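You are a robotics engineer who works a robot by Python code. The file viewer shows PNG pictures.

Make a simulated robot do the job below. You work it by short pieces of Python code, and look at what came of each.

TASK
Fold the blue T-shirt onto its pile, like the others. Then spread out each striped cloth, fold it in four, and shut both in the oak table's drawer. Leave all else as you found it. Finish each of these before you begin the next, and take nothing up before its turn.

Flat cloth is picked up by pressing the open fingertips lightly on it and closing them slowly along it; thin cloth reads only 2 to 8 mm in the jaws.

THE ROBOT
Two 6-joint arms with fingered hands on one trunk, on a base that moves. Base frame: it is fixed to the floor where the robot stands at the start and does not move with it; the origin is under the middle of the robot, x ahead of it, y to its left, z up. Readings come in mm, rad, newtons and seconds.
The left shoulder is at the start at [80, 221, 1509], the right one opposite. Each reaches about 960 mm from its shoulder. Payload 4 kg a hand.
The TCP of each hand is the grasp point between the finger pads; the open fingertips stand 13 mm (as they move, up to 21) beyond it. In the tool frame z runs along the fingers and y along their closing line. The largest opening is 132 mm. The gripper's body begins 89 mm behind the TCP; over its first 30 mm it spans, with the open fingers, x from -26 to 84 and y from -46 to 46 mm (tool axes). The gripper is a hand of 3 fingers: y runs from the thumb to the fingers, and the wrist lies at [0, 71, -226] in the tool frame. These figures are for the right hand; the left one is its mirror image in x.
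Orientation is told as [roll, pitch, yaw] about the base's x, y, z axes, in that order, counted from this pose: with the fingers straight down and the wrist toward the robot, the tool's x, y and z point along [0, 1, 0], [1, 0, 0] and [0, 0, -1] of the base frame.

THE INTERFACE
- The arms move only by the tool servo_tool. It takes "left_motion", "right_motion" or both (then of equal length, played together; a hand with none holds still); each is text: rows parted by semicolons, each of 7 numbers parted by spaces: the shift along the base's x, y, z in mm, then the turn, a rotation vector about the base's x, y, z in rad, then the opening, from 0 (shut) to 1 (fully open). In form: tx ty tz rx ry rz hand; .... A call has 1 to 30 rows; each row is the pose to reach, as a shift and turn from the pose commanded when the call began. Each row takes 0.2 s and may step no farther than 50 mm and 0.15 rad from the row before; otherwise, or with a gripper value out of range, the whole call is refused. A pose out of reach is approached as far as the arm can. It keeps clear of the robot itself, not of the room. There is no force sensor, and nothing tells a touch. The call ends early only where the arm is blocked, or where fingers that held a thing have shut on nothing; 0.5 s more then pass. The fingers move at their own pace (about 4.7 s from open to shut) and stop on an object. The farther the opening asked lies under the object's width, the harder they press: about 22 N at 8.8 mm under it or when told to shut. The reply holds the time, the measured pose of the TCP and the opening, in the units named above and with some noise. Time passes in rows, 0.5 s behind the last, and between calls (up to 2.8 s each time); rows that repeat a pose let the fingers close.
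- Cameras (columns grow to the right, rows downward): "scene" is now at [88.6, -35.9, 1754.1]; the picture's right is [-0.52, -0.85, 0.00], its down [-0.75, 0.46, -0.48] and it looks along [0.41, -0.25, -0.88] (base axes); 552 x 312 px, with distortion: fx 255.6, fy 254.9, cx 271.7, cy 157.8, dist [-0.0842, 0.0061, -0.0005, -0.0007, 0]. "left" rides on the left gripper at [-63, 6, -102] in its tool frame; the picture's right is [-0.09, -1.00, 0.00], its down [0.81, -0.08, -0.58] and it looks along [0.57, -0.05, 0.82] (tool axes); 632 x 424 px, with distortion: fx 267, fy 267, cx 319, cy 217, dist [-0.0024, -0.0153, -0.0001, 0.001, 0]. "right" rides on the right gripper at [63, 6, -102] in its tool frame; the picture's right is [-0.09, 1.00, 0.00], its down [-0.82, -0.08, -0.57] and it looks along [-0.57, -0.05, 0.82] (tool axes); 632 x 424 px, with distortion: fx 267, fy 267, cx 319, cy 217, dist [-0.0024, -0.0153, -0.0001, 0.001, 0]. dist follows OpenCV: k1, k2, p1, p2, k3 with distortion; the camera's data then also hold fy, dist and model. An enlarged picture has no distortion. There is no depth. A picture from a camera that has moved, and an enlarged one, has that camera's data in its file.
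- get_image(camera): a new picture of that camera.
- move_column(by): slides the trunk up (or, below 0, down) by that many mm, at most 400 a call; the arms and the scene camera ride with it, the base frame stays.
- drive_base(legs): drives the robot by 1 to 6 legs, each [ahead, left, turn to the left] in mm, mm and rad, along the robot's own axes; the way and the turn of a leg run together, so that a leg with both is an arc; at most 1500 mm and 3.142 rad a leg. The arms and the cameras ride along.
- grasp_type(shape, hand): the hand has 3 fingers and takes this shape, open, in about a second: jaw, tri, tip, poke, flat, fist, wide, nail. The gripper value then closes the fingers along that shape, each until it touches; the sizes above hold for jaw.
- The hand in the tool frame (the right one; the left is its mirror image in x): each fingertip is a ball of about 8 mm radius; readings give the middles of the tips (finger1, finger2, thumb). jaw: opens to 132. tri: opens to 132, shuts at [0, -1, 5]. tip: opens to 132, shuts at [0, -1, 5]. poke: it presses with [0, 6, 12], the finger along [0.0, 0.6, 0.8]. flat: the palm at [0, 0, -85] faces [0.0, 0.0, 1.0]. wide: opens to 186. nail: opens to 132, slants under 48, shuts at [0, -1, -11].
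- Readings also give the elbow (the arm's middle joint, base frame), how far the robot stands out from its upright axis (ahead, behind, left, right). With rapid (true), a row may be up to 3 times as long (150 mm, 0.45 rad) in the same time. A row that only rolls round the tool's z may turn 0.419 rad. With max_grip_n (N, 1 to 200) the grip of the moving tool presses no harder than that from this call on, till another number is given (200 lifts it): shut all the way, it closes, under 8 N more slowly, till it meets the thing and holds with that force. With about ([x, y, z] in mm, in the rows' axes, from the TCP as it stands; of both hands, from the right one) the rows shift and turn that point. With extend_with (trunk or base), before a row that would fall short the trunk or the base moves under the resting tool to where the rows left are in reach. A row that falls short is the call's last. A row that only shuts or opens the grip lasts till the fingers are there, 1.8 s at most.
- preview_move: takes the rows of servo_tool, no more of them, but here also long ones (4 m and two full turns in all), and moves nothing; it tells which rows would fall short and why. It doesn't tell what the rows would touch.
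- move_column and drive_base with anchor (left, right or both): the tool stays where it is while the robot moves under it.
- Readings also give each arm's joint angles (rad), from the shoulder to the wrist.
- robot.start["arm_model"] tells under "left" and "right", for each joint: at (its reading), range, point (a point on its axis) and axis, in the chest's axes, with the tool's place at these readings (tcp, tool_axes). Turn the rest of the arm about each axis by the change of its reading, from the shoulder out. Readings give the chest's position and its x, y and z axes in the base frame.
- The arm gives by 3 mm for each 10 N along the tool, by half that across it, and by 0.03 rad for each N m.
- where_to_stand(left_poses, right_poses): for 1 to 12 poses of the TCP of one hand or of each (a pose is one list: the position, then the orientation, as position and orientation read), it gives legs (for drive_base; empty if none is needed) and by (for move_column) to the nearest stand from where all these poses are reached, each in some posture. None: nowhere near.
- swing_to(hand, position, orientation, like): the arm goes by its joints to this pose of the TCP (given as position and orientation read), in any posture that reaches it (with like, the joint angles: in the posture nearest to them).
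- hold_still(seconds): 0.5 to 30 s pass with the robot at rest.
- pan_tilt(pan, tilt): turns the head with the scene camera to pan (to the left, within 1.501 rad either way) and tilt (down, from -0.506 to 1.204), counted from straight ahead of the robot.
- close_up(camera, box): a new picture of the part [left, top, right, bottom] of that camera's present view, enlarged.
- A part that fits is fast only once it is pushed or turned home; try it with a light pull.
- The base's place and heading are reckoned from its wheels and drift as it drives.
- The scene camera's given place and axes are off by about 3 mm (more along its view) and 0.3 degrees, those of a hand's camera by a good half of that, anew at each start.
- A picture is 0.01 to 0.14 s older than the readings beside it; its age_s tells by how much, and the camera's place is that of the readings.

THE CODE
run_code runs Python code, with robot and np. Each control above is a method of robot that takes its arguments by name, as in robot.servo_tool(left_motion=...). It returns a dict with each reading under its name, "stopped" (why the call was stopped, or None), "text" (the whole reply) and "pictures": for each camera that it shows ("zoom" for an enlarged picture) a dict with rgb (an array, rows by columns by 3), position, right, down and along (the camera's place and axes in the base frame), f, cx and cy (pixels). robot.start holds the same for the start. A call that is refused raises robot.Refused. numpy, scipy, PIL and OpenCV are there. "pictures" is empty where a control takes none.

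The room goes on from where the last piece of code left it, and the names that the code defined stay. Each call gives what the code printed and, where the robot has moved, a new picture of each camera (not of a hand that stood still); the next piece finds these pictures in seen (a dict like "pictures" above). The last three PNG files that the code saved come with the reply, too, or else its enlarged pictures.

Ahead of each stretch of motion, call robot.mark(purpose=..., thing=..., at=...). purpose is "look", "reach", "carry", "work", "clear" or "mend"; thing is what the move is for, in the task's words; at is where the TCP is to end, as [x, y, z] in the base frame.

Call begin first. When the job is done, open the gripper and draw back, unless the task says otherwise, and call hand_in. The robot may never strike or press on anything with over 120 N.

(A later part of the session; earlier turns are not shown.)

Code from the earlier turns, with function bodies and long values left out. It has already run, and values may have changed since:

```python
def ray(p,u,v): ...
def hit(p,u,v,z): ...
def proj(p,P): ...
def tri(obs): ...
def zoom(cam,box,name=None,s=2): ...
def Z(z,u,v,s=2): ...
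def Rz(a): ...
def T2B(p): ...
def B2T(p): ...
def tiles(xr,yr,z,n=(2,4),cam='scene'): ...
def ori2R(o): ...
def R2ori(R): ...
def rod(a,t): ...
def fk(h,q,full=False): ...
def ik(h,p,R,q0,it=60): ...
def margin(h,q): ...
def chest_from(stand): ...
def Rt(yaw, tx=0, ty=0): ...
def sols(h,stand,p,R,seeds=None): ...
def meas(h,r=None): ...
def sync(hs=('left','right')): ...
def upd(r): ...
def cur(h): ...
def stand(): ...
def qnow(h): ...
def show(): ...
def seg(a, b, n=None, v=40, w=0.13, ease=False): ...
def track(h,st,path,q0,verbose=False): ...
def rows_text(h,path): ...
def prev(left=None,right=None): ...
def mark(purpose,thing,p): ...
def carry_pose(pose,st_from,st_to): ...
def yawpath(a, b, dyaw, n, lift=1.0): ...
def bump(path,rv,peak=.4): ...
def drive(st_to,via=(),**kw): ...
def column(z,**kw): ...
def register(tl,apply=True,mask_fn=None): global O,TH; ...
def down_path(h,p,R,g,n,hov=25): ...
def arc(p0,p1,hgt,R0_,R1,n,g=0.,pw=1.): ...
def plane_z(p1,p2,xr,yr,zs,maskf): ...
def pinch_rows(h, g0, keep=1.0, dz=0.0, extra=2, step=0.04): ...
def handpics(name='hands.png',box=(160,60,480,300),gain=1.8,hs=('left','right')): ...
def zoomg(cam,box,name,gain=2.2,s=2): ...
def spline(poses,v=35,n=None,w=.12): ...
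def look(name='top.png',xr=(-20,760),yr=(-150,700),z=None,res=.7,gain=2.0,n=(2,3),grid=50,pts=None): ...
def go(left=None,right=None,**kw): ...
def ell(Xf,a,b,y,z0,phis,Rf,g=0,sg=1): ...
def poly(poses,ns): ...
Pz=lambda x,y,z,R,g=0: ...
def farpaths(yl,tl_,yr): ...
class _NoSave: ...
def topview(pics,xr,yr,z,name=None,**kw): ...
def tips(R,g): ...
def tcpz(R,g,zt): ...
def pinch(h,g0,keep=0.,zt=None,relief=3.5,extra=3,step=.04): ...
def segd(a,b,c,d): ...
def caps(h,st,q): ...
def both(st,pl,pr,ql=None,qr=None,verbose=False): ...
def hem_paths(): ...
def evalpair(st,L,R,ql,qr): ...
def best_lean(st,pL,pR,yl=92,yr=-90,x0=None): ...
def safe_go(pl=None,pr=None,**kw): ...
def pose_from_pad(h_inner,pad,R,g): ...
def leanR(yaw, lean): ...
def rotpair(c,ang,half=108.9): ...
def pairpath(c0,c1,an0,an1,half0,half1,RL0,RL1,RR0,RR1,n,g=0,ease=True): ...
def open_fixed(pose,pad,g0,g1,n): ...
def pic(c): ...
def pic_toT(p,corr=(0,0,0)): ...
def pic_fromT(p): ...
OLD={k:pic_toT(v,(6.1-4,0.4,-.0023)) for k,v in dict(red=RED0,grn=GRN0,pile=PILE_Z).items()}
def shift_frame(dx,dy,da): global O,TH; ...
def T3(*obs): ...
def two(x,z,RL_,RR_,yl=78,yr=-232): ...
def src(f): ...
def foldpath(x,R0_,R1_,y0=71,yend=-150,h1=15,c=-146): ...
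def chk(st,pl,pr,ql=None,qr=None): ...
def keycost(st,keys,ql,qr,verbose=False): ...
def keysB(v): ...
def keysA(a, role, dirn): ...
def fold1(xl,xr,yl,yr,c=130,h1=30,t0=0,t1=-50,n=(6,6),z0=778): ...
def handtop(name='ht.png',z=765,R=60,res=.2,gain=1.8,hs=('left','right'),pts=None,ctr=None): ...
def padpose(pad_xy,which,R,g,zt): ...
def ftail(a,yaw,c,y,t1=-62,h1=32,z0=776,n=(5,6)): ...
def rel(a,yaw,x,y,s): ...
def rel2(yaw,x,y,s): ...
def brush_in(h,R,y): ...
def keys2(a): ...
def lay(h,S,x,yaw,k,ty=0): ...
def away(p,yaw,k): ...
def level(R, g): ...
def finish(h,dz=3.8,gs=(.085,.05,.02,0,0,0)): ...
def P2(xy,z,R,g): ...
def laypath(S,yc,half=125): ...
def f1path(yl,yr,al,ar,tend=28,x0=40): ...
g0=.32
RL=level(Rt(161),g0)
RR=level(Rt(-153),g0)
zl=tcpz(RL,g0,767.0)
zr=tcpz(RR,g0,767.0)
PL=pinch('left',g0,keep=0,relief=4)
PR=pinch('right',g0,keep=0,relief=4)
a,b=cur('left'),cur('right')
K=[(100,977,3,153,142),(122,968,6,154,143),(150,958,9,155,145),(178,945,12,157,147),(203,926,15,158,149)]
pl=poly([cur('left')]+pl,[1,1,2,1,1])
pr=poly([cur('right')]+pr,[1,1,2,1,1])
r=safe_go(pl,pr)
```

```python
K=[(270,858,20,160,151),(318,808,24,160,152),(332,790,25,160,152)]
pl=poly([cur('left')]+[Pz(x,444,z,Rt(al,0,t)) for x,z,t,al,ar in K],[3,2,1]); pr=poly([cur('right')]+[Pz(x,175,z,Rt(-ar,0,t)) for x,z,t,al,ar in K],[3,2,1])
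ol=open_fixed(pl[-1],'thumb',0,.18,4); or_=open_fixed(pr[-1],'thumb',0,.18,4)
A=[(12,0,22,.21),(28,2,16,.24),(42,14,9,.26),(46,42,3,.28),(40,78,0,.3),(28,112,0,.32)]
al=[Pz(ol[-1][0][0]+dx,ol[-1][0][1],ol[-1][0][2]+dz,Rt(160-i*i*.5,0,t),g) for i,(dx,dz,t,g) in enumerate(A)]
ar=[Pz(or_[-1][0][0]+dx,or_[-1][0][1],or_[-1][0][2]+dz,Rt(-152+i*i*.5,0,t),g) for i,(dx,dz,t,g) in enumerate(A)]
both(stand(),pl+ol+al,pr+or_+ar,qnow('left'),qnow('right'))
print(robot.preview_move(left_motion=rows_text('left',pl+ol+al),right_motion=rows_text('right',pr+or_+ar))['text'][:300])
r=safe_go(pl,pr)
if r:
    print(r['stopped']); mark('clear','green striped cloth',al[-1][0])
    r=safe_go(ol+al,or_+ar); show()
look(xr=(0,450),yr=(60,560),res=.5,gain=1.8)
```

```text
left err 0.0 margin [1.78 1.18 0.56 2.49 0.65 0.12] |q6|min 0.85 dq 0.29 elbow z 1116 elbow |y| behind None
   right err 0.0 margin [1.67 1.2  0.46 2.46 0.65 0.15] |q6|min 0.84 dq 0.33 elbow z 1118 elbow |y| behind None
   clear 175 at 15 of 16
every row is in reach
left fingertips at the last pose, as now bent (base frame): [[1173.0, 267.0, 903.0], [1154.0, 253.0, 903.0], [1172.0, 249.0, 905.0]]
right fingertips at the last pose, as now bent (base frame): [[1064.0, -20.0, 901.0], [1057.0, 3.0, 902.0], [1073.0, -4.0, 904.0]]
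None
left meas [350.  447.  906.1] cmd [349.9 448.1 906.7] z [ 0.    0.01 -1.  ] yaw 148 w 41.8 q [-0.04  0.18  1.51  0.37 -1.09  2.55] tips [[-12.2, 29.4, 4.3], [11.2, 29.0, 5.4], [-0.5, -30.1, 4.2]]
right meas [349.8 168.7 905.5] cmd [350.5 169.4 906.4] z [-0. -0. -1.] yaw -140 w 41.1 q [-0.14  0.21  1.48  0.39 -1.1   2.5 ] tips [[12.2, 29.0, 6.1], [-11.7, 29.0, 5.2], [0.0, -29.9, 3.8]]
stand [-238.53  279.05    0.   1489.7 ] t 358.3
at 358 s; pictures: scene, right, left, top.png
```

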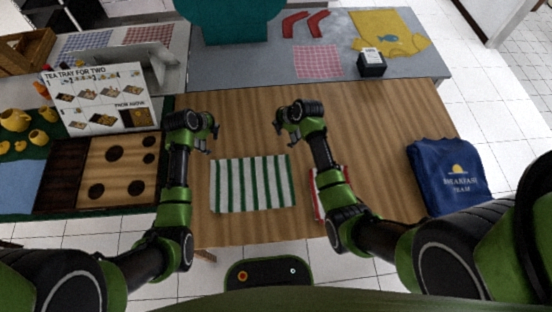

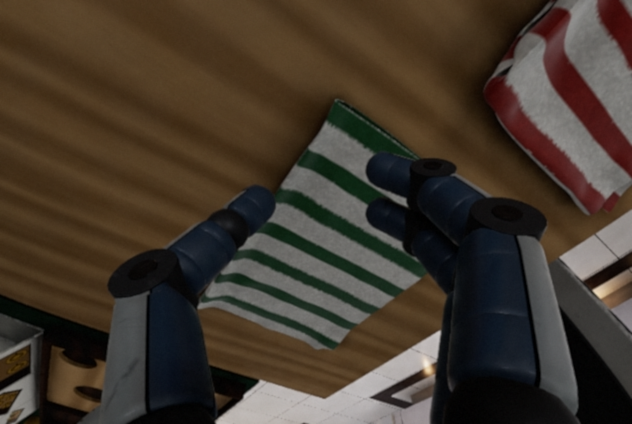

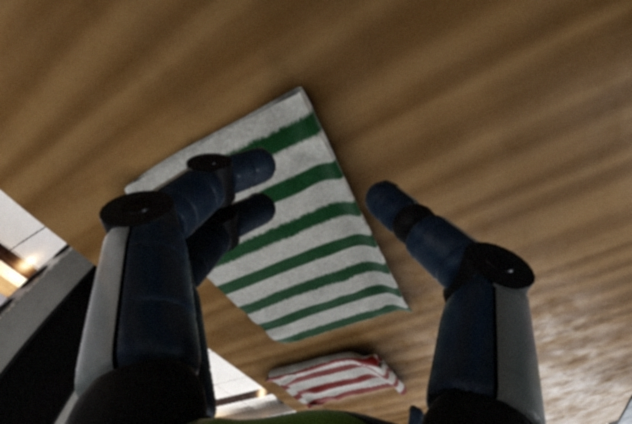

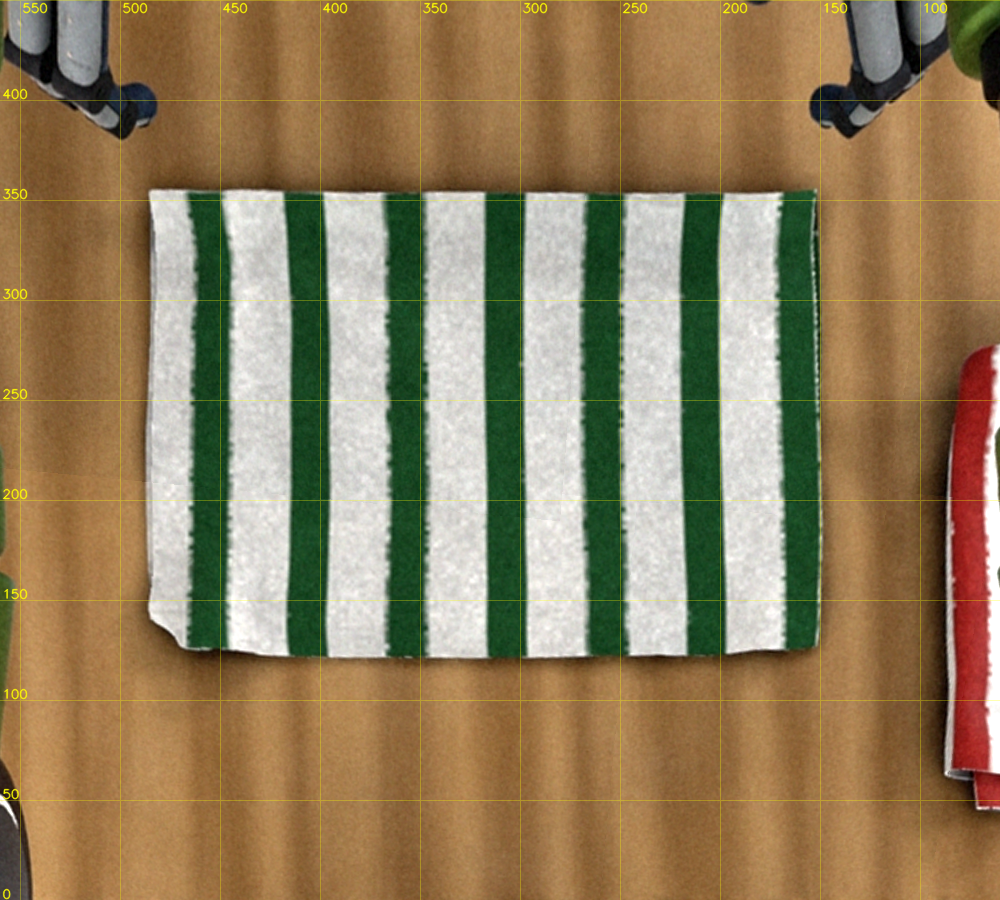

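```python
s0=stand()
PROF=[(0,935,0),(0,922,-14),(3,911,-24),(12,905,-24),(28,901,-24),(46,897,-25),(64,890,-27),(80,878,-30),(96,860,-32),(112,840,-34),(128,820,-36),(140,804,-38),(147,794,-39)]
def layL(y0,xf,xn,dz=0,k=.85,yr=-96): 
    return [Pz(xf,y0+dy,z+dz,Rt(90,t,0)) for dy,z,t in PROF],[Pz(xn,y0+dy,z+dz,Rt(yr,t*k,0)) for dy,z,t in PROF]
for zc in (1400,1430,1460):
    l,r_=layL(235,262,97)
    pl=seg(Pz(350,447,860,Rt(148)),Pz(322,310,776,Rt(90)),8)+seg(Pz(322,310,776,Rt(90)),l[0],5)+l
    pr=seg(Pz(350,169,860,Rt(-140)),Pz(157,310,776,Rt(-90)),8)+seg(Pz(157,310,776,Rt(-90)),r_[0],5)+r_
    print(zc); both((s0[0],s0[1],0,zc),pl,pr,qnow('left'),qnow('right'))
```

```text
1400
   left err 0.0 margin [1.43 1.26 0.84 1.52 0.31 0.52] |q6|min 1.22 dq 0.25 elbow z 1032 elbow |y| behind None
   right err 0.0 margin [0.87 0.93 0.26 2.24 0.23 0.35] |q6|min 1.23 dq 0.22 elbow z 1024 elbow |y| behind None
   clear -9 at 25 of 26
1430
   left err 0.0 margin [1.43 1.26 0.9  1.54 0.33 0.56] |q6|min 1.14 dq 0.26 elbow z 1062 elbow |y| behind None
   right err 0.0 margin [0.87 0.9  0.33 2.22 0.32 0.35] |q6|min 1.15 dq 0.23 elbow z 1054 elbow |y| behind None
   clear -9 at 25 of 26
1460
   left err 0.0 margin [1.43 1.27 0.8  1.55 0.36 0.6 ] |q6|min 1.06 dq 0.26 elbow z 1092 elbow |y| behind None
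   right err 0.0 margin [0.87 0.88 0.4  2.2  0.41 0.35] |q6|min 1.07 dq 0.23 elbow z 1084 elbow |y| behind None
   clear -10 at 25 of 26
at 358 s; pictures: none, as the robot has not moved
```

```python
g0=.34; RL=level(Rt(90),g0); RR=level(Rt(-90),g0)
l,r_=layL(212,262,97,k=.75)
a,b=cur('left'),cur('right')
pl=spline([a,Pz(345,385,880,Rt(118),g0),Pz(324,310,812,RL,g0)],n=10); pr=spline([b,Pz(215,205,880,Rt(-115),g0),Pz(160,310,812,RR,g0)],n=10)
both(stand(),pl+seg(Pz(324,310,776,RL),l[0],5)+l,pr+seg(Pz(160,310,776,RR),r_[0],5)+r_,qnow('left'),qnow('right'))
both(stand(),pl+[Pz(324,310,772,RL)],pr+[Pz(160,310,772,RR)],qnow('left'),qnow('right'))
mark('reach','green striped cloth',(324,310,775))
r=safe_go(pl,pr)
if r: print(r['stopped']); show(); handtop(R=70,res=.24,gain=1.9)
```

```text
left err 0.0 margin [1.39 1.29 0.55 1.52 0.45 0.56] |q6|min 1.12 dq 0.27 elbow z 1124 elbow |y| behind None
   right err 0.0 margin [0.92 0.84 0.46 2.21 0.5  0.41] |q6|min 1.15 dq 0.21 elbow z 1113 elbow |y| behind None
   clear 20 at 27 of 28
   left err 0.0 margin [1.61 1.35 0.63 2.1  0.77 0.56] |q6|min 1.09 dq 0.26 elbow z 1130 elbow |y| behind None
   right err 0.0 margin [1.35 1.06 0.83 2.18 0.76 0.58] |q6|min 1.06 dq 0.16 elbow z 1113 elbow |y| behind None
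   clear 27 at 9 of 11
None
left meas [323.8 308.6 811.4] cmd [324. 310. 812.] z [-0.    0.02 -1.  ] yaw 90 w 44.0 q [-0.26  0.39  0.95  0.7  -1.23  1.62] tips [[-11.9, 30.4, 5.3], [11.9, 30.7, 4.3], [-0.5, -30.9, 3.7]]
right meas [159.7 309.2 811.4] cmd [160. 310. 812.] z [-0.   -0.02 -1.  ] yaw -90 w 42.9 q [-0.52 -0.01  1.48  0.63 -1.16  1.93] tips [[11.8, 30.4, 6.1], [-11.6, 30.2, 5.5], [0.2, -31.5, 4.2]]
stand [-238.72  278.98    0.   1489.7 ] t 360.9
at 361 s; pictures: scene, right, left, ht.png
```

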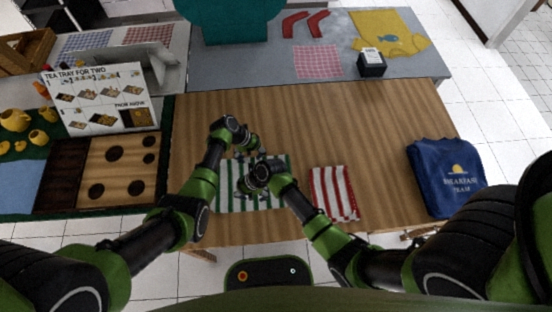

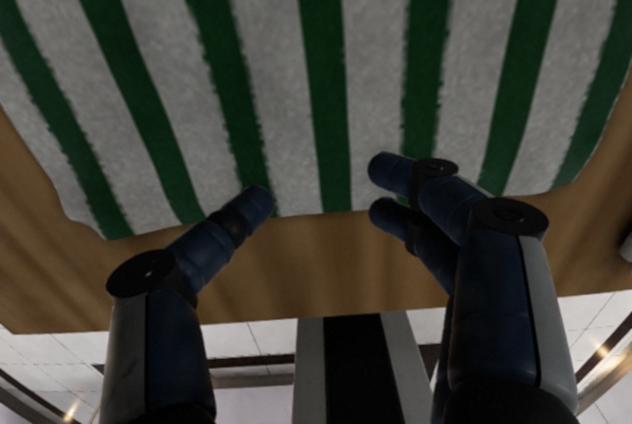

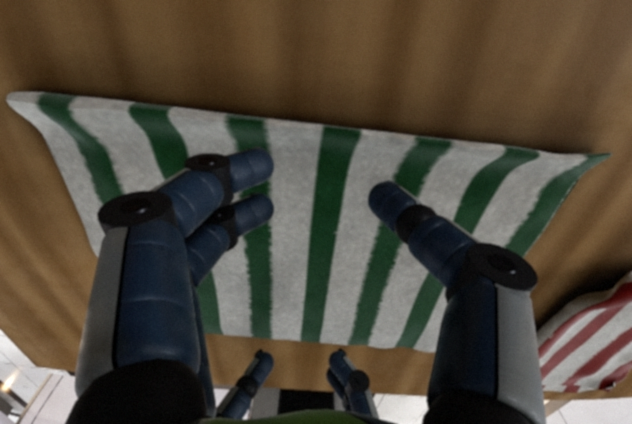

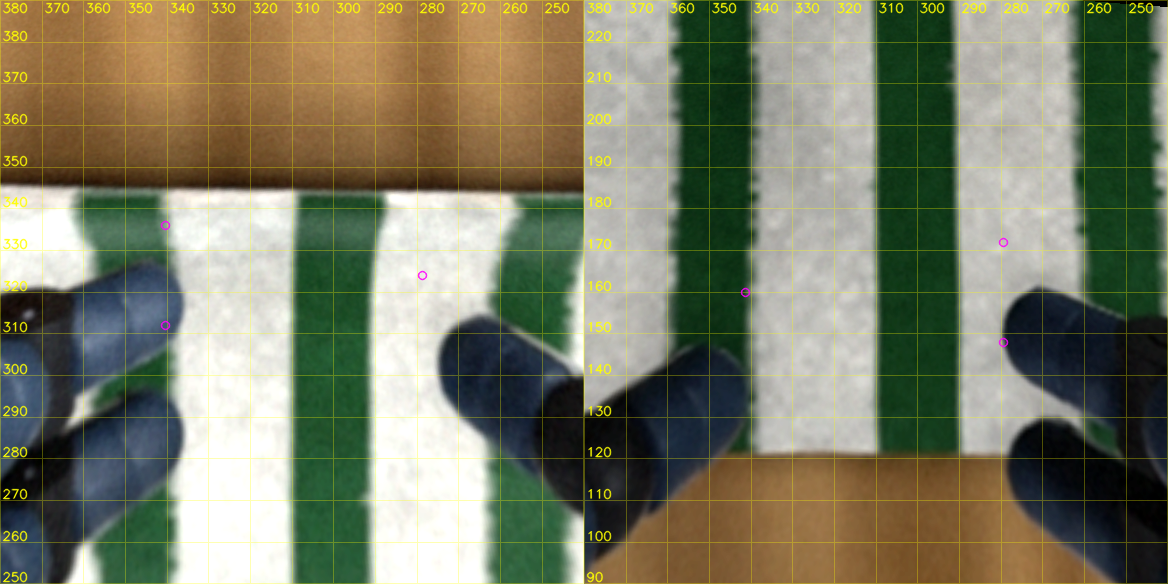

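```python
zl=tcpz(RL,g0,768.6); zr=tcpz(RR,g0,768.6)
pl=down_path('left',(321,311.5,zl),RL,g0,4); pr=down_path('right',(157,311.5,zr),RR,g0,4)
r=safe_go(pl,pr); print(r['stopped']); show()
PL=pinch('left',g0,keep=0,relief=4.5); PR=pinch('right',g0,keep=0,relief=4.5)
r=go(PL[:5],PR[:5],max_grip_n=18); print(r['stopped']); show()
handpics(box=(160,90,480,330),gain=2.2)
```

```text
None
left meas [321.5 309.9 775.5] cmd [321.  311.5 773.2] z [ 0.    0.02 -1.  ] yaw 90 w 44.0 q [-0.26  0.45  0.73  0.75 -1.11  1.5 ] tips [[-12.2, 29.1, 5.0], [11.9, 30.7, 4.3], [-0.5, -30.9, 3.7]]
right meas [156.6 311.4 776.2] cmd [157.  311.5 773.2] z [-0.   -0.01 -1.  ] yaw -90 w 42.9 q [-0.52  0.01  1.34  0.67 -1.07  1.85] tips [[11.8, 30.4, 6.1], [-11.6, 30.2, 5.5], [0.1, -30.5, 4.4]]
stand [-241.01  278.53    0.   1490.  ] t 362.4
None
left meas [321.5 310.8 773.8] cmd [321.  311.5 773.1] z [ 0.    0.02 -1.  ] yaw 90 w 15.5 q [-0.25  0.45  0.73  0.75 -1.1   1.5 ] tips [[-12.3, 10.5, 2.8], [12.3, 11.3, 3.6], [0.3, -12.2, 2.7]]
right meas [156.5 311.1 774.4] cmd [157.  311.5 773.1] z [-0.   -0.02 -1.  ] yaw -90 w 16.3 q [-0.53  0.01  1.33  0.67 -1.06  1.85] tips [[11.9, 12.9, 4.2], [-12.0, 14.4, 3.8], [-0.4, -12.0, 1.7]]
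stand [-239.94  278.83    0.   1489.8 ] t 364.3
at 364 s; pictures: scene, right, left, hands.png
```

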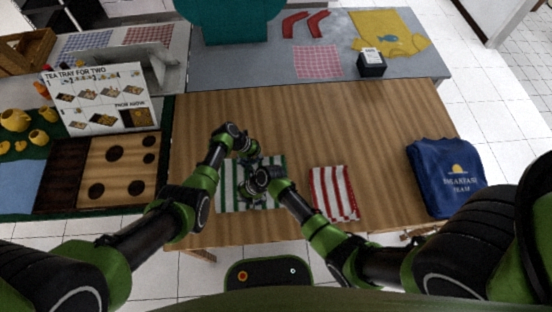

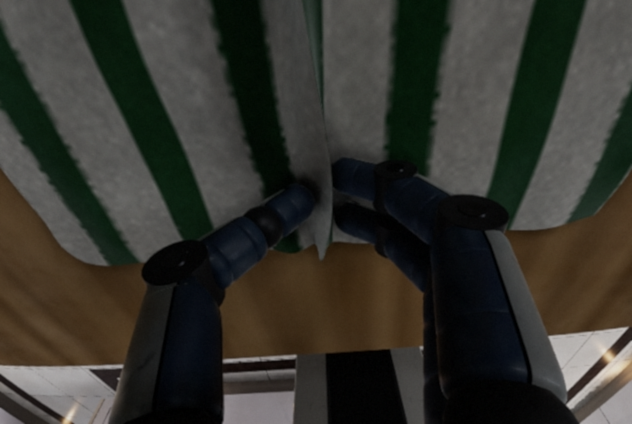

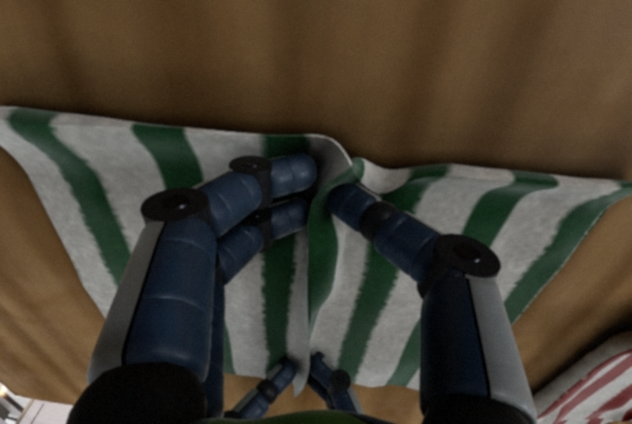

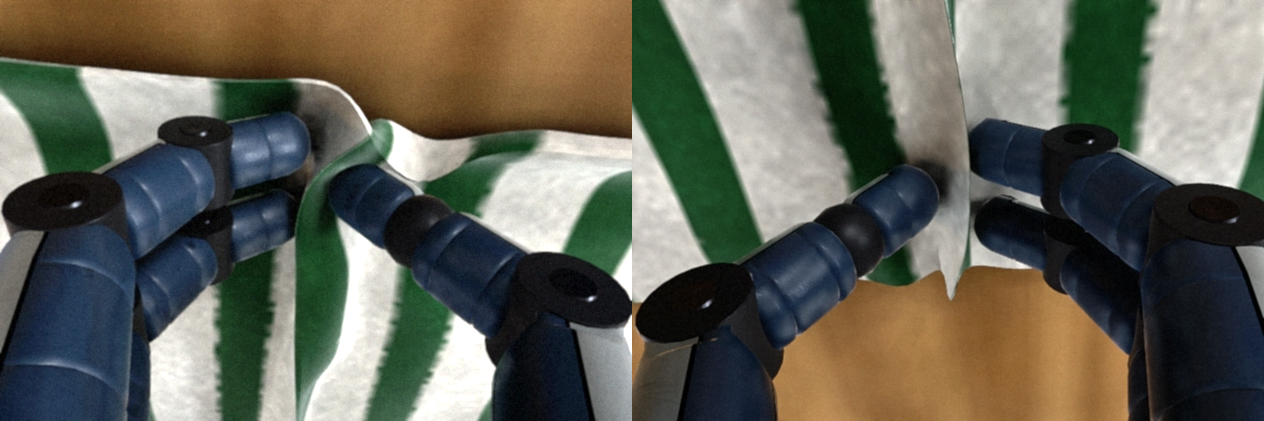

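```python
r=go(finish('left',4.5),finish('right',4.5),max_grip_n=18); print(r['stopped']); show()
mark('work','green striped cloth',(262,359,794))
a,b=cur('left'),cur('right')
pl=spline([a,Pz(312,296,815,Rt(90)),Pz(280,235,905,Rt(90,-5)),Pz(262,208,934,Rt(90,-14)),Pz(262,212,920,Rt(90,-24))],n=10)
pr=spline([b,Pz(147.5,296,815,Rt(-91)),Pz(115,235,905,Rt(-94,-4)),Pz(97,208,934,Rt(-96,-10)),Pz(97,212,920,Rt(-96,-18))],n=10)
both(stand(),pl,pr,qnow('left'),qnow('right'))
r=safe_go(pl,pr); 
if r: print(r['stopped']); show()
zl_=zoomg('left',(200,50,440,210),'a.png',gain=2.2)
zg=zoomg('scene',(210,140,340,250),'b.png',gain=1.8)
```

```text
None
left meas [321.2 310.7 777.1] cmd [321.  311.5 777.6] z [ 0.    0.02 -1.  ] yaw 90 w 9.2 q [-0.26  0.43  0.76  0.74 -1.12  1.51] tips [[-11.9, 7.6, 3.5], [11.4, 7.8, 3.9], [0.3, -9.0, 1.8]]
right meas [156.5 310.5 777.3] cmd [157.  311.5 777.6] z [-0.01 -0.02 -1.  ] yaw -90 w 11.5 q [-0.53  0.01  1.35  0.67 -1.07  1.86] tips [[11.9, 9.2, 3.0], [-12.2, 10.8, 3.0], [-0.1, -9.2, 0.5]]
stand [-238.9   278.91    0.   1489.7 ] t 366.4
   left err 0.0 margin [1.48 1.32 0.87 1.77 0.65 1.09] |q6|min 1.19 dq 0.13 elbow z 1127 elbow |y| behind None
   right err 0.0 margin [1.32 0.88 0.47 2.2  0.47 0.75] |q6|min 1.13 dq 0.11 elbow z 1113 elbow |y| behind None
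   clear 25 at 6 of 10
None
left meas [262.  211.4 918.6] cmd [262. 212. 920.] z [ 0.   -0.41 -0.91] yaw 91 w 9.2 q [-0.31  0.17  1.43  1.09 -1.3   1.74] tips [[-11.9, 7.6, 3.5], [11.4, 7.8, 3.9], [0.3, -9.0, 1.8]]
right meas [ 97.1 211.1 918.4] cmd [ 97. 212. 920.] z [-0.01 -0.31 -0.95] yaw -97 w 10.7 q [-0.55 -0.23  2.02  0.28 -1.53  2.25] tips [[12.0, 8.5, 5.3], [-11.6, 10.1, 3.1], [-0.1, -9.2, 0.5]]
stand [-239.84  278.55    0.   1489.7 ] t 369.9
at 370 s; pictures: scene, right, left, a.png, b.png
```

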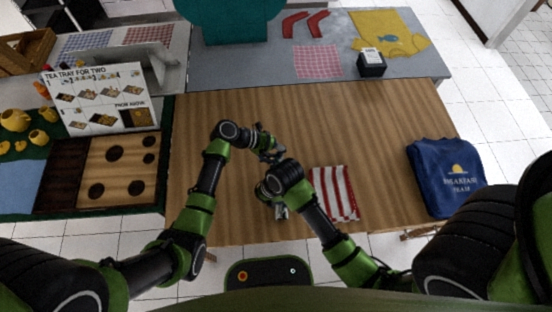

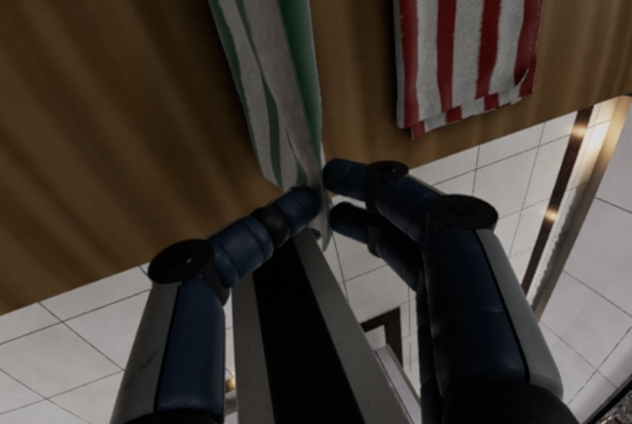

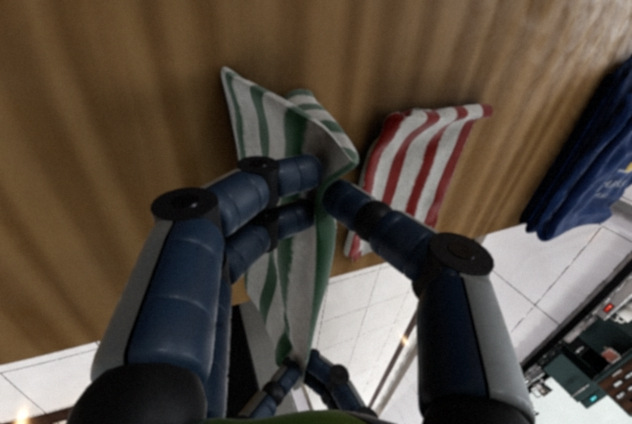

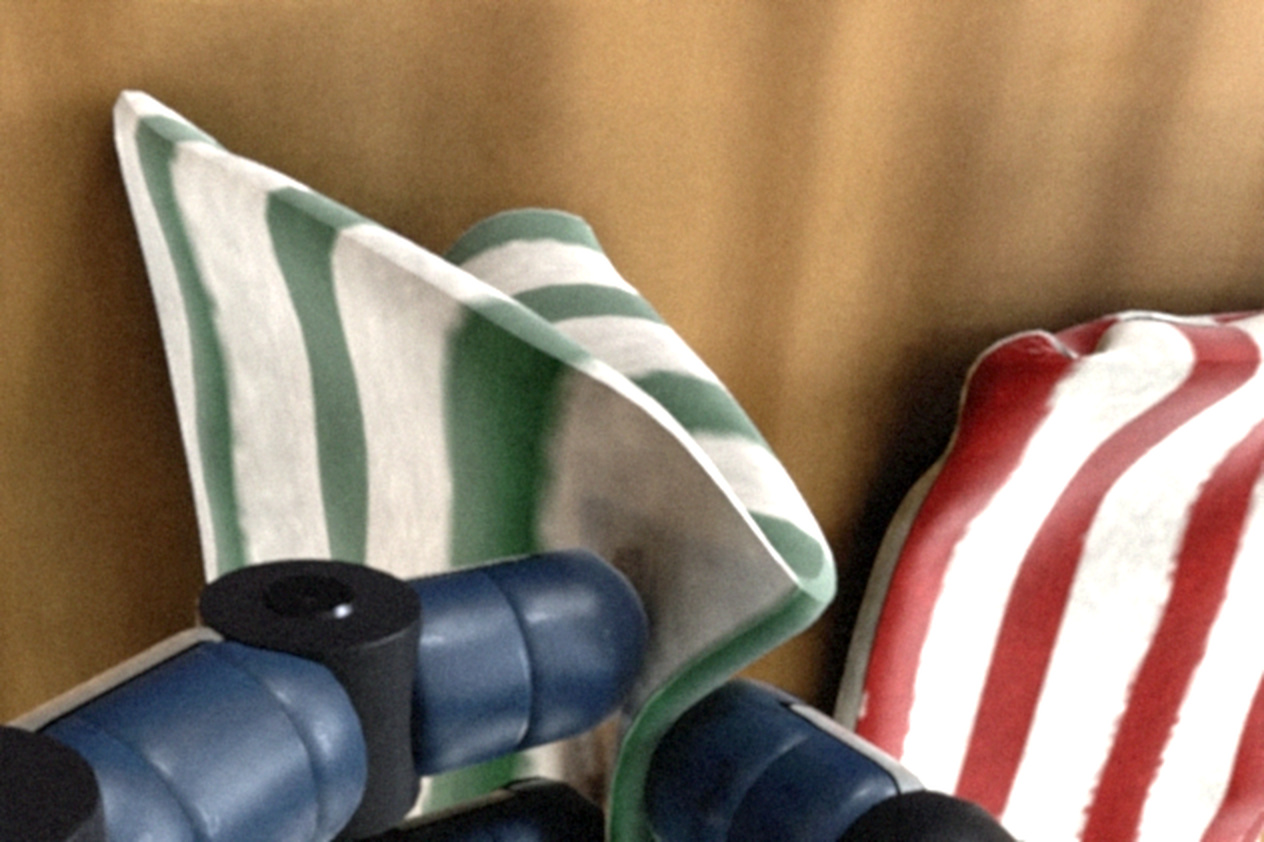

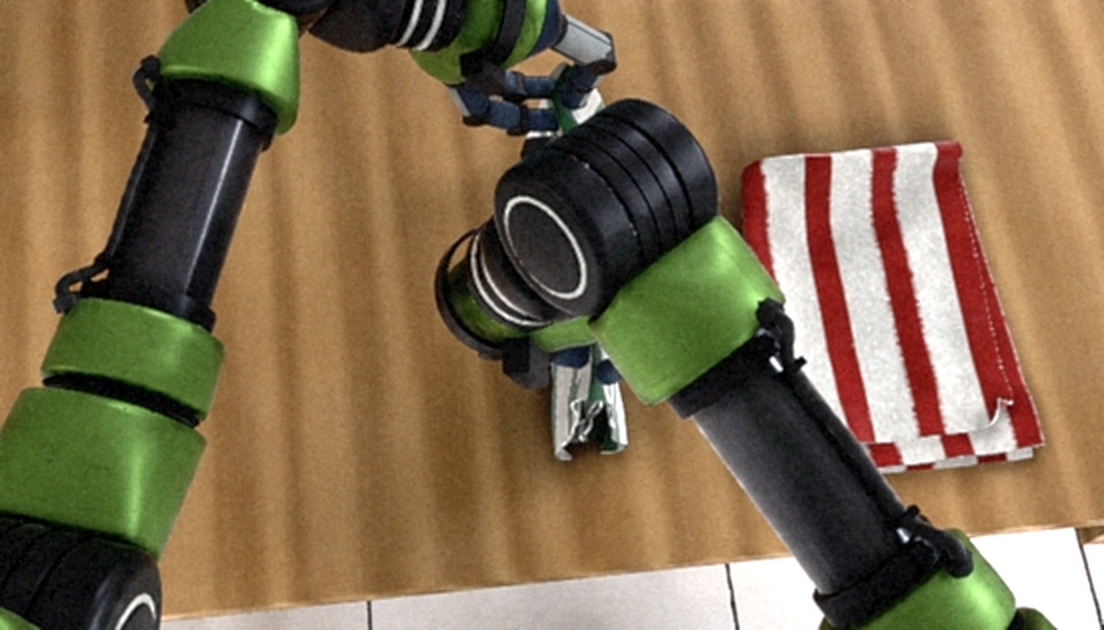

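```python
p=cur('left')[0]
for nm,(u,v) in [('low tip',(130,92)),('top tip',(530,210))]:
    for z in (762,770,780,790):
        q=B2T(hit(*Z(zl_,u,v),z)); print(nm,q.round(),round(np.linalg.norm(q-p)))
zg=zoomg('scene',(262,190,302,222),'b.png',gain=1.8)
```

```text
low tip [294. 227. 762.] 162
low tip [295. 228. 770.] 154
low tip [296. 229. 780.] 145
low tip [297. 231. 790.] 136
top tip [279. 162. 762.] 167
top tip [281. 165. 770.] 158
top tip [282. 169. 780.] 148
top tip [284. 173. 790.] 138
at 370 s; pictures: b.png
```

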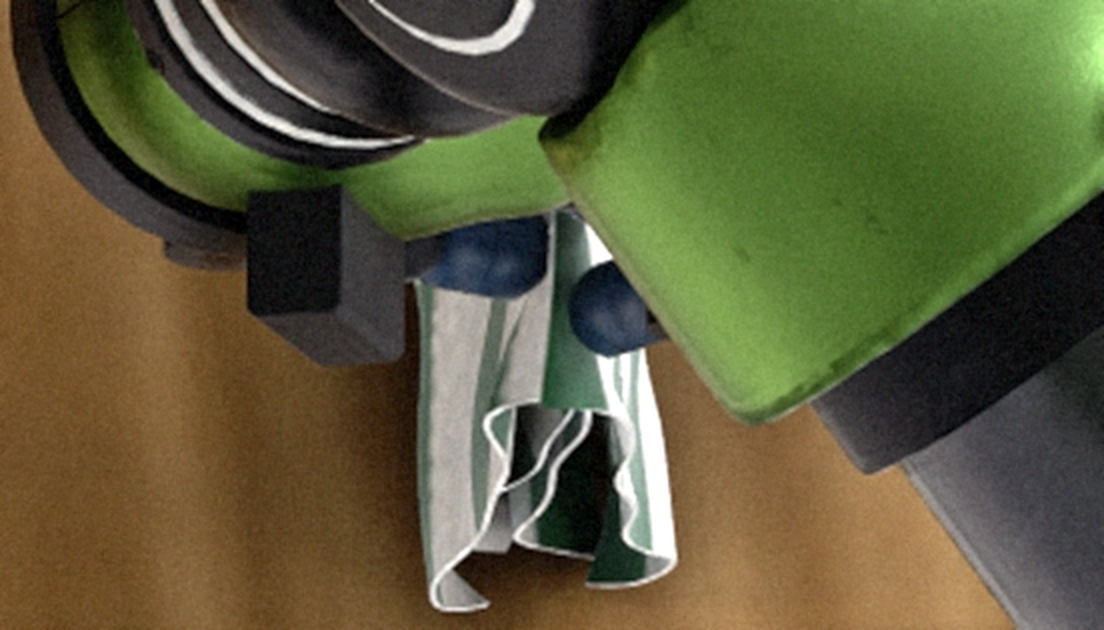

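```python
S=[(222,913,-26),(238,908,-26),(256,905,-26),(274,902,-26),(292,897,-27),(309,888,-28),(324,875,-30)]
pl=lay('left',S,262,90,1); pr=lay('right',S,97,-96,.72)
both(stand(),pl,pr,qnow('left'),qnow('right'))
r=safe_go(pl,pr); 
if r: print(r['stopped']); show()
zl_=zoomg('left',(200,50,440,210),'a.png',gain=2.2)
zg=zoomg('scene',(190,140,320,250),'b.png',gain=1.8)
```

```text
left err 0.0 margin [1.6  1.29 1.17 1.64 0.49 1.33] |q6|min 1.32 dq 0.08 elbow z 1123 elbow |y| behind None
   right err 0.0 margin [1.03 0.94 0.58 2.6  0.49 0.5 ] |q6|min 1.39 dq 0.08 elbow z 1113 elbow |y| behind None
   clear 33 at 0 of 7
None
left meas [262.5 323.5 874.4] cmd [262. 324. 875.] z [ 0.   -0.5  -0.87] yaw 91 w 9.2 q [-0.01  0.14  1.28  1.22 -1.5   1.44] tips [[-11.9, 7.6, 3.5], [11.4, 7.8, 3.9], [0.3, -9.0, 1.8]]
right meas [ 97.1 323.7 873.9] cmd [ 97. 324. 875.] z [-0.   -0.37 -0.93] yaw -97 w 10.7 q [-0.84 -0.01  1.68  0.16 -1.39  2.51] tips [[12.0, 8.5, 5.3], [-11.6, 10.1, 3.1], [0.1, -7.7, 1.3]]
stand [-239.45  279.77    0.   1489.7 ] t 372.6
at 373 s; pictures: scene, right, left, a.png, b.png
```

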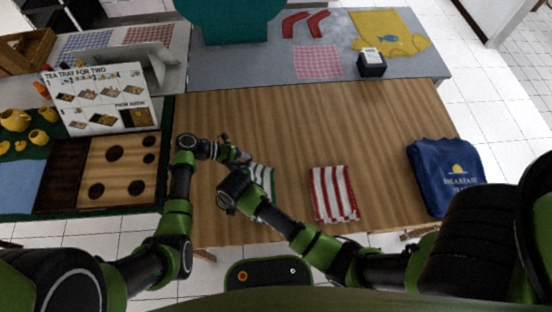

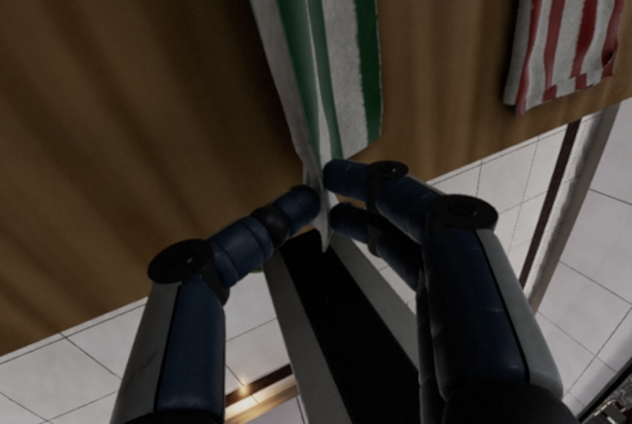

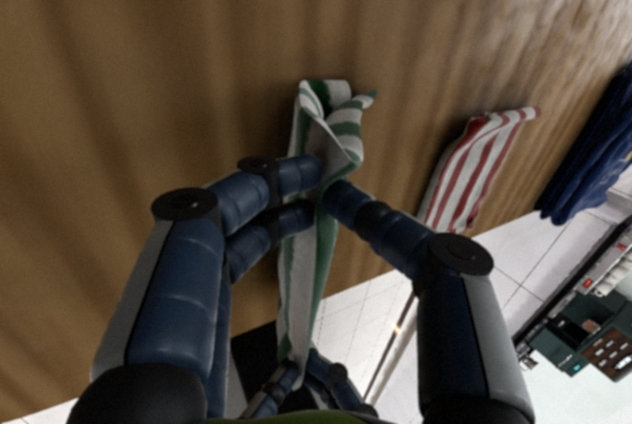

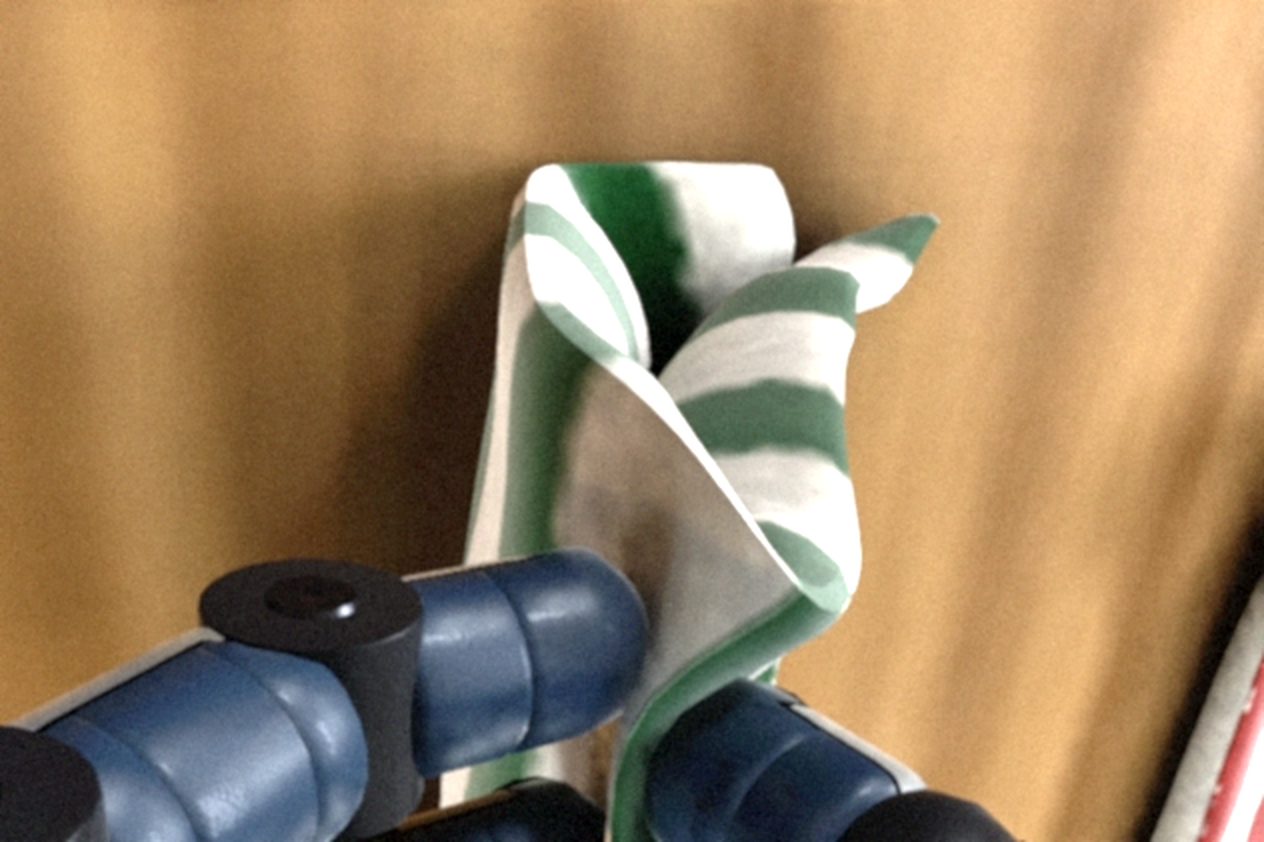

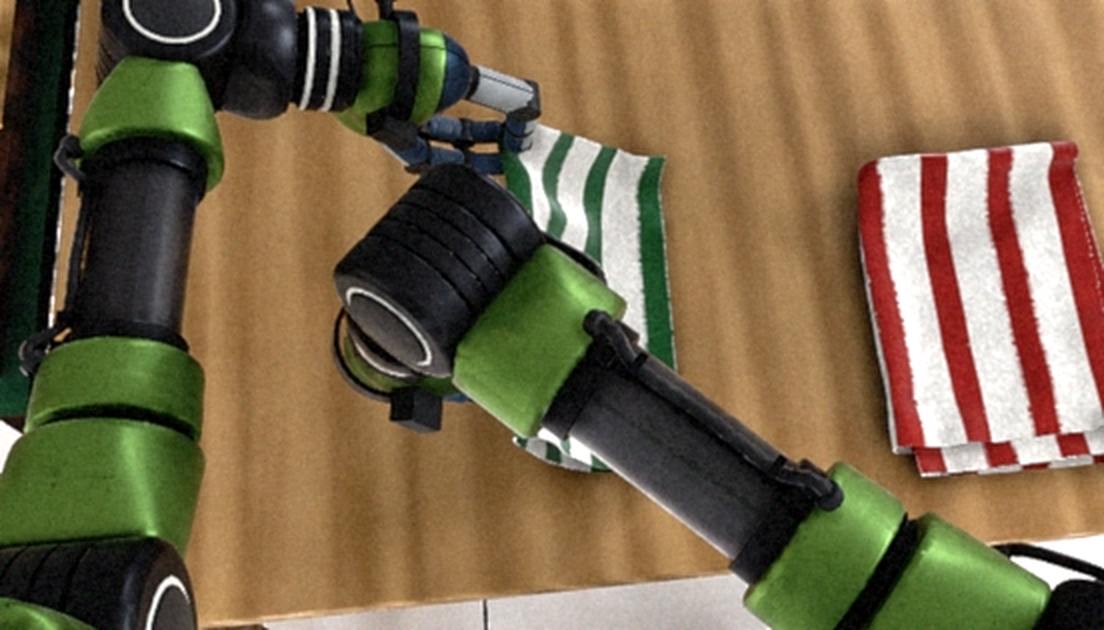

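```python
S=[(341,857,-32),(358,838,-34),(375,819,-36),(390,803,-38),(400,793,-39)]
pl=lay('left',S,262,90,1); pr=lay('right',S,97,-96,.72)
ol=open_fixed(pl[-1],'fingers',0,.2,4); or_=open_fixed(pr[-1],'thumb',0,.2,4)
q=ol[-1][0]; al=[Pz(q[0]+dx,q[1]+dy,q[2]+dz,Rt(90,t,0),.23) for dx,dy,dz,t in [(0,12,1,-38),(3,30,4,-36),(8,50,14,-33),(14,62,40,-27),(20,66,72,-20),(24,66,104,-12),(26,64,128,-5)]]
q=or_[-1][0]; ar=[Pz(q[0]+dx,q[1]+dy,q[2]+dz,Rt(-96,t,0),.23) for dx,dy,dz,t in [(0,12,0,-26),(0,30,2,-21),(0,44,13,-15),(0,46,42,-9),(0,28,74,-4),(0,-6,100,-1),(0,-48,118,0)]]
ar+= [Pz(110,q[1]-92,q[2]+124,Rt(-96),.23),Pz(120,q[1]-138,q[2]+126,Rt(-96),.23),Pz(130,q[1]-184,q[2]+126,Rt(-96),.23)]
al+= [al[-1]]*3
both(stand(),pl+ol+al,pr+or_+ar,qnow('left'),qnow('right'))
r=safe_go(pl,pr)
if r:
    print(r['stopped']); mark('clear','green striped cloth',al[-1][0])
    r=safe_go(ol+al,or_+ar); show()
look(xr=(0,450),yr=(-130,520),res=.6,gain=1.8); handpics(box=(60,0,580,424),gain=1.9)
```

```text
left err 0.0 margin [1.6  1.32 0.45 1.56 0.25 1.38] |q6|min 1.54 dq 0.24 elbow z 1127 elbow |y| behind None
   right err 0.0 margin [0.88 0.92 0.55 2.21 0.5  0.37] |q6|min 1.06 dq 0.19 elbow z 1114 elbow |y| behind None
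   clear 10 at 5 of 19
None
left meas [288.2 452.8 929.3] cmd [288.  453.7 929.3] z [ 0.01 -0.09 -1.  ] yaw 90 w 31.1 q [ 0.09  0.18  1.56  0.8  -1.75  1.62] tips [[-12.0, 23.1, 4.7], [11.6, 22.4, 5.1], [0.2, -23.9, 3.9]]
right meas [129.8 204.  924.2] cmd [130.  204.4 925.2] z [-0.01 -0.   -1.  ] yaw -96 w 30.3 q [-0.26 -0.23  2.01  0.64 -1.51  2.  ] tips [[12.0, 22.2, 5.0], [-12.1, 22.9, 4.7], [-0.5, -23.6, 4.4]]
stand [-239.64  279.16    0.   1489.7 ] t 378.3
at 378 s; pictures: scene, right, left, top.png, hands.png
```

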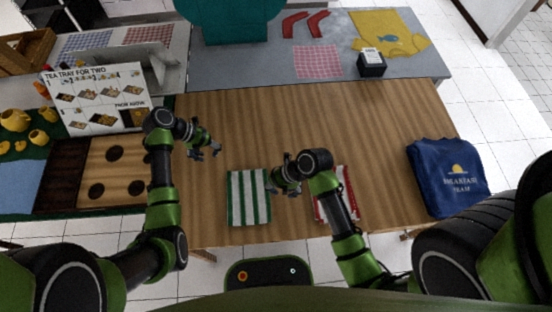

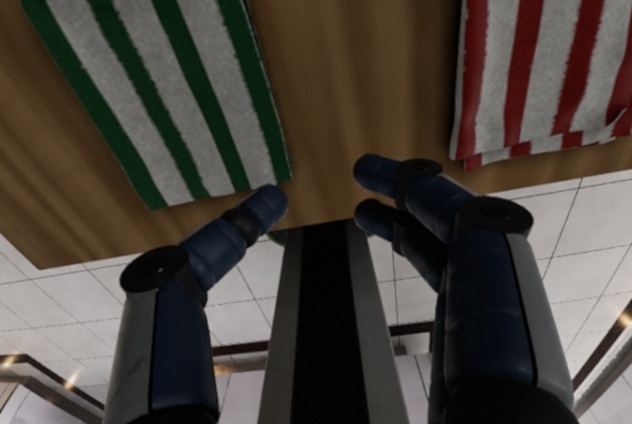

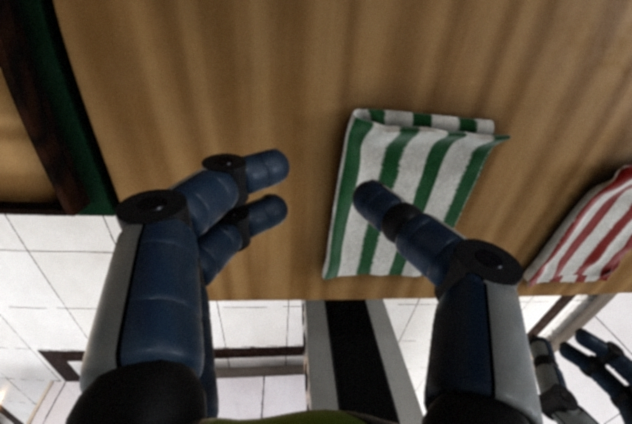

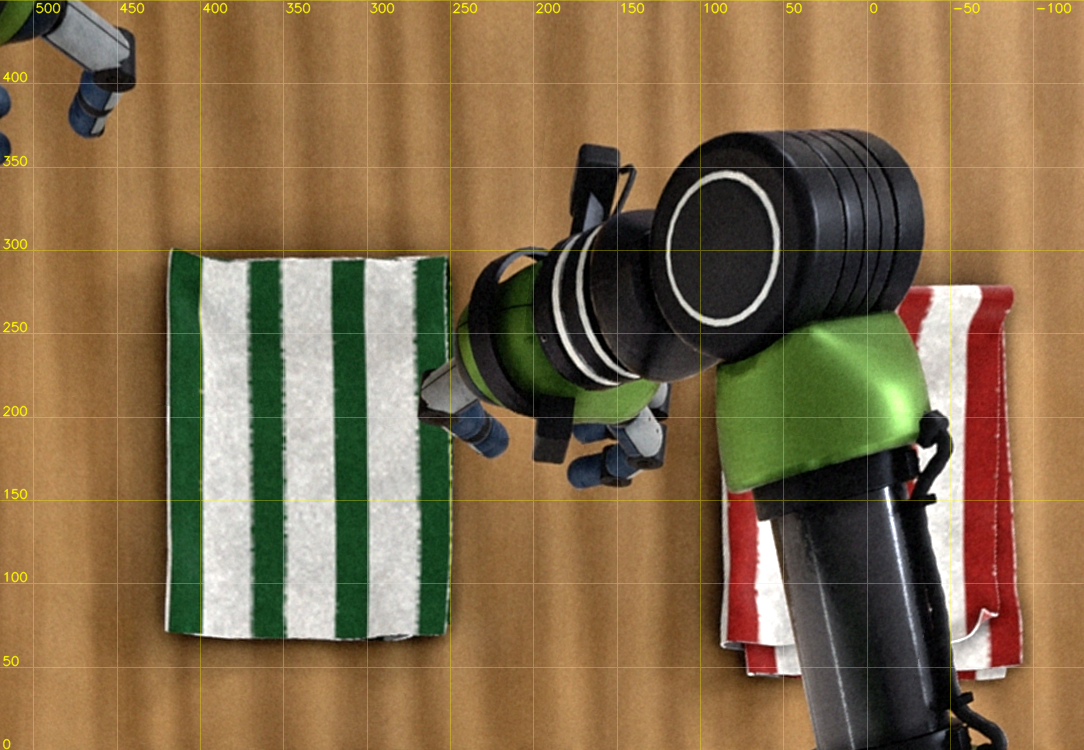

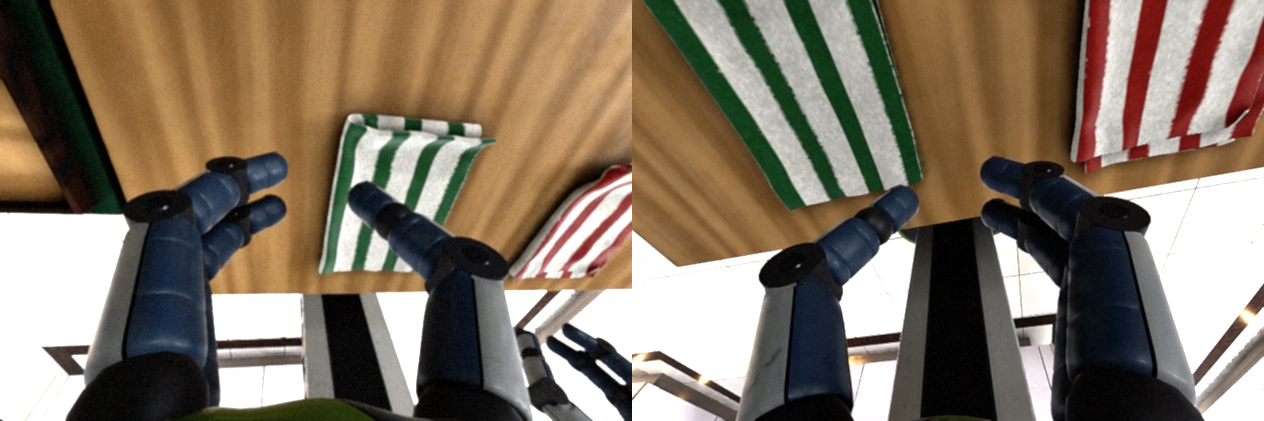

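```python
zd1=zoomg('scene',(340,190,480,269),'a.png',gain=1.8)
OLD['drw1']=pic_toT(zd1)
zd2=zoomg('right',(432,130,632,330),'b.png',gain=1.8)
print([k for k in OLD])
for k in ('start',):
    pass
print(robot.start['pictures'].keys())
```

```text
['red', 'grn', 'pile', 'drw1']
dict_keys(['scene', 'right', 'left'])
at 378 s; pictures: a.png, b.png
```

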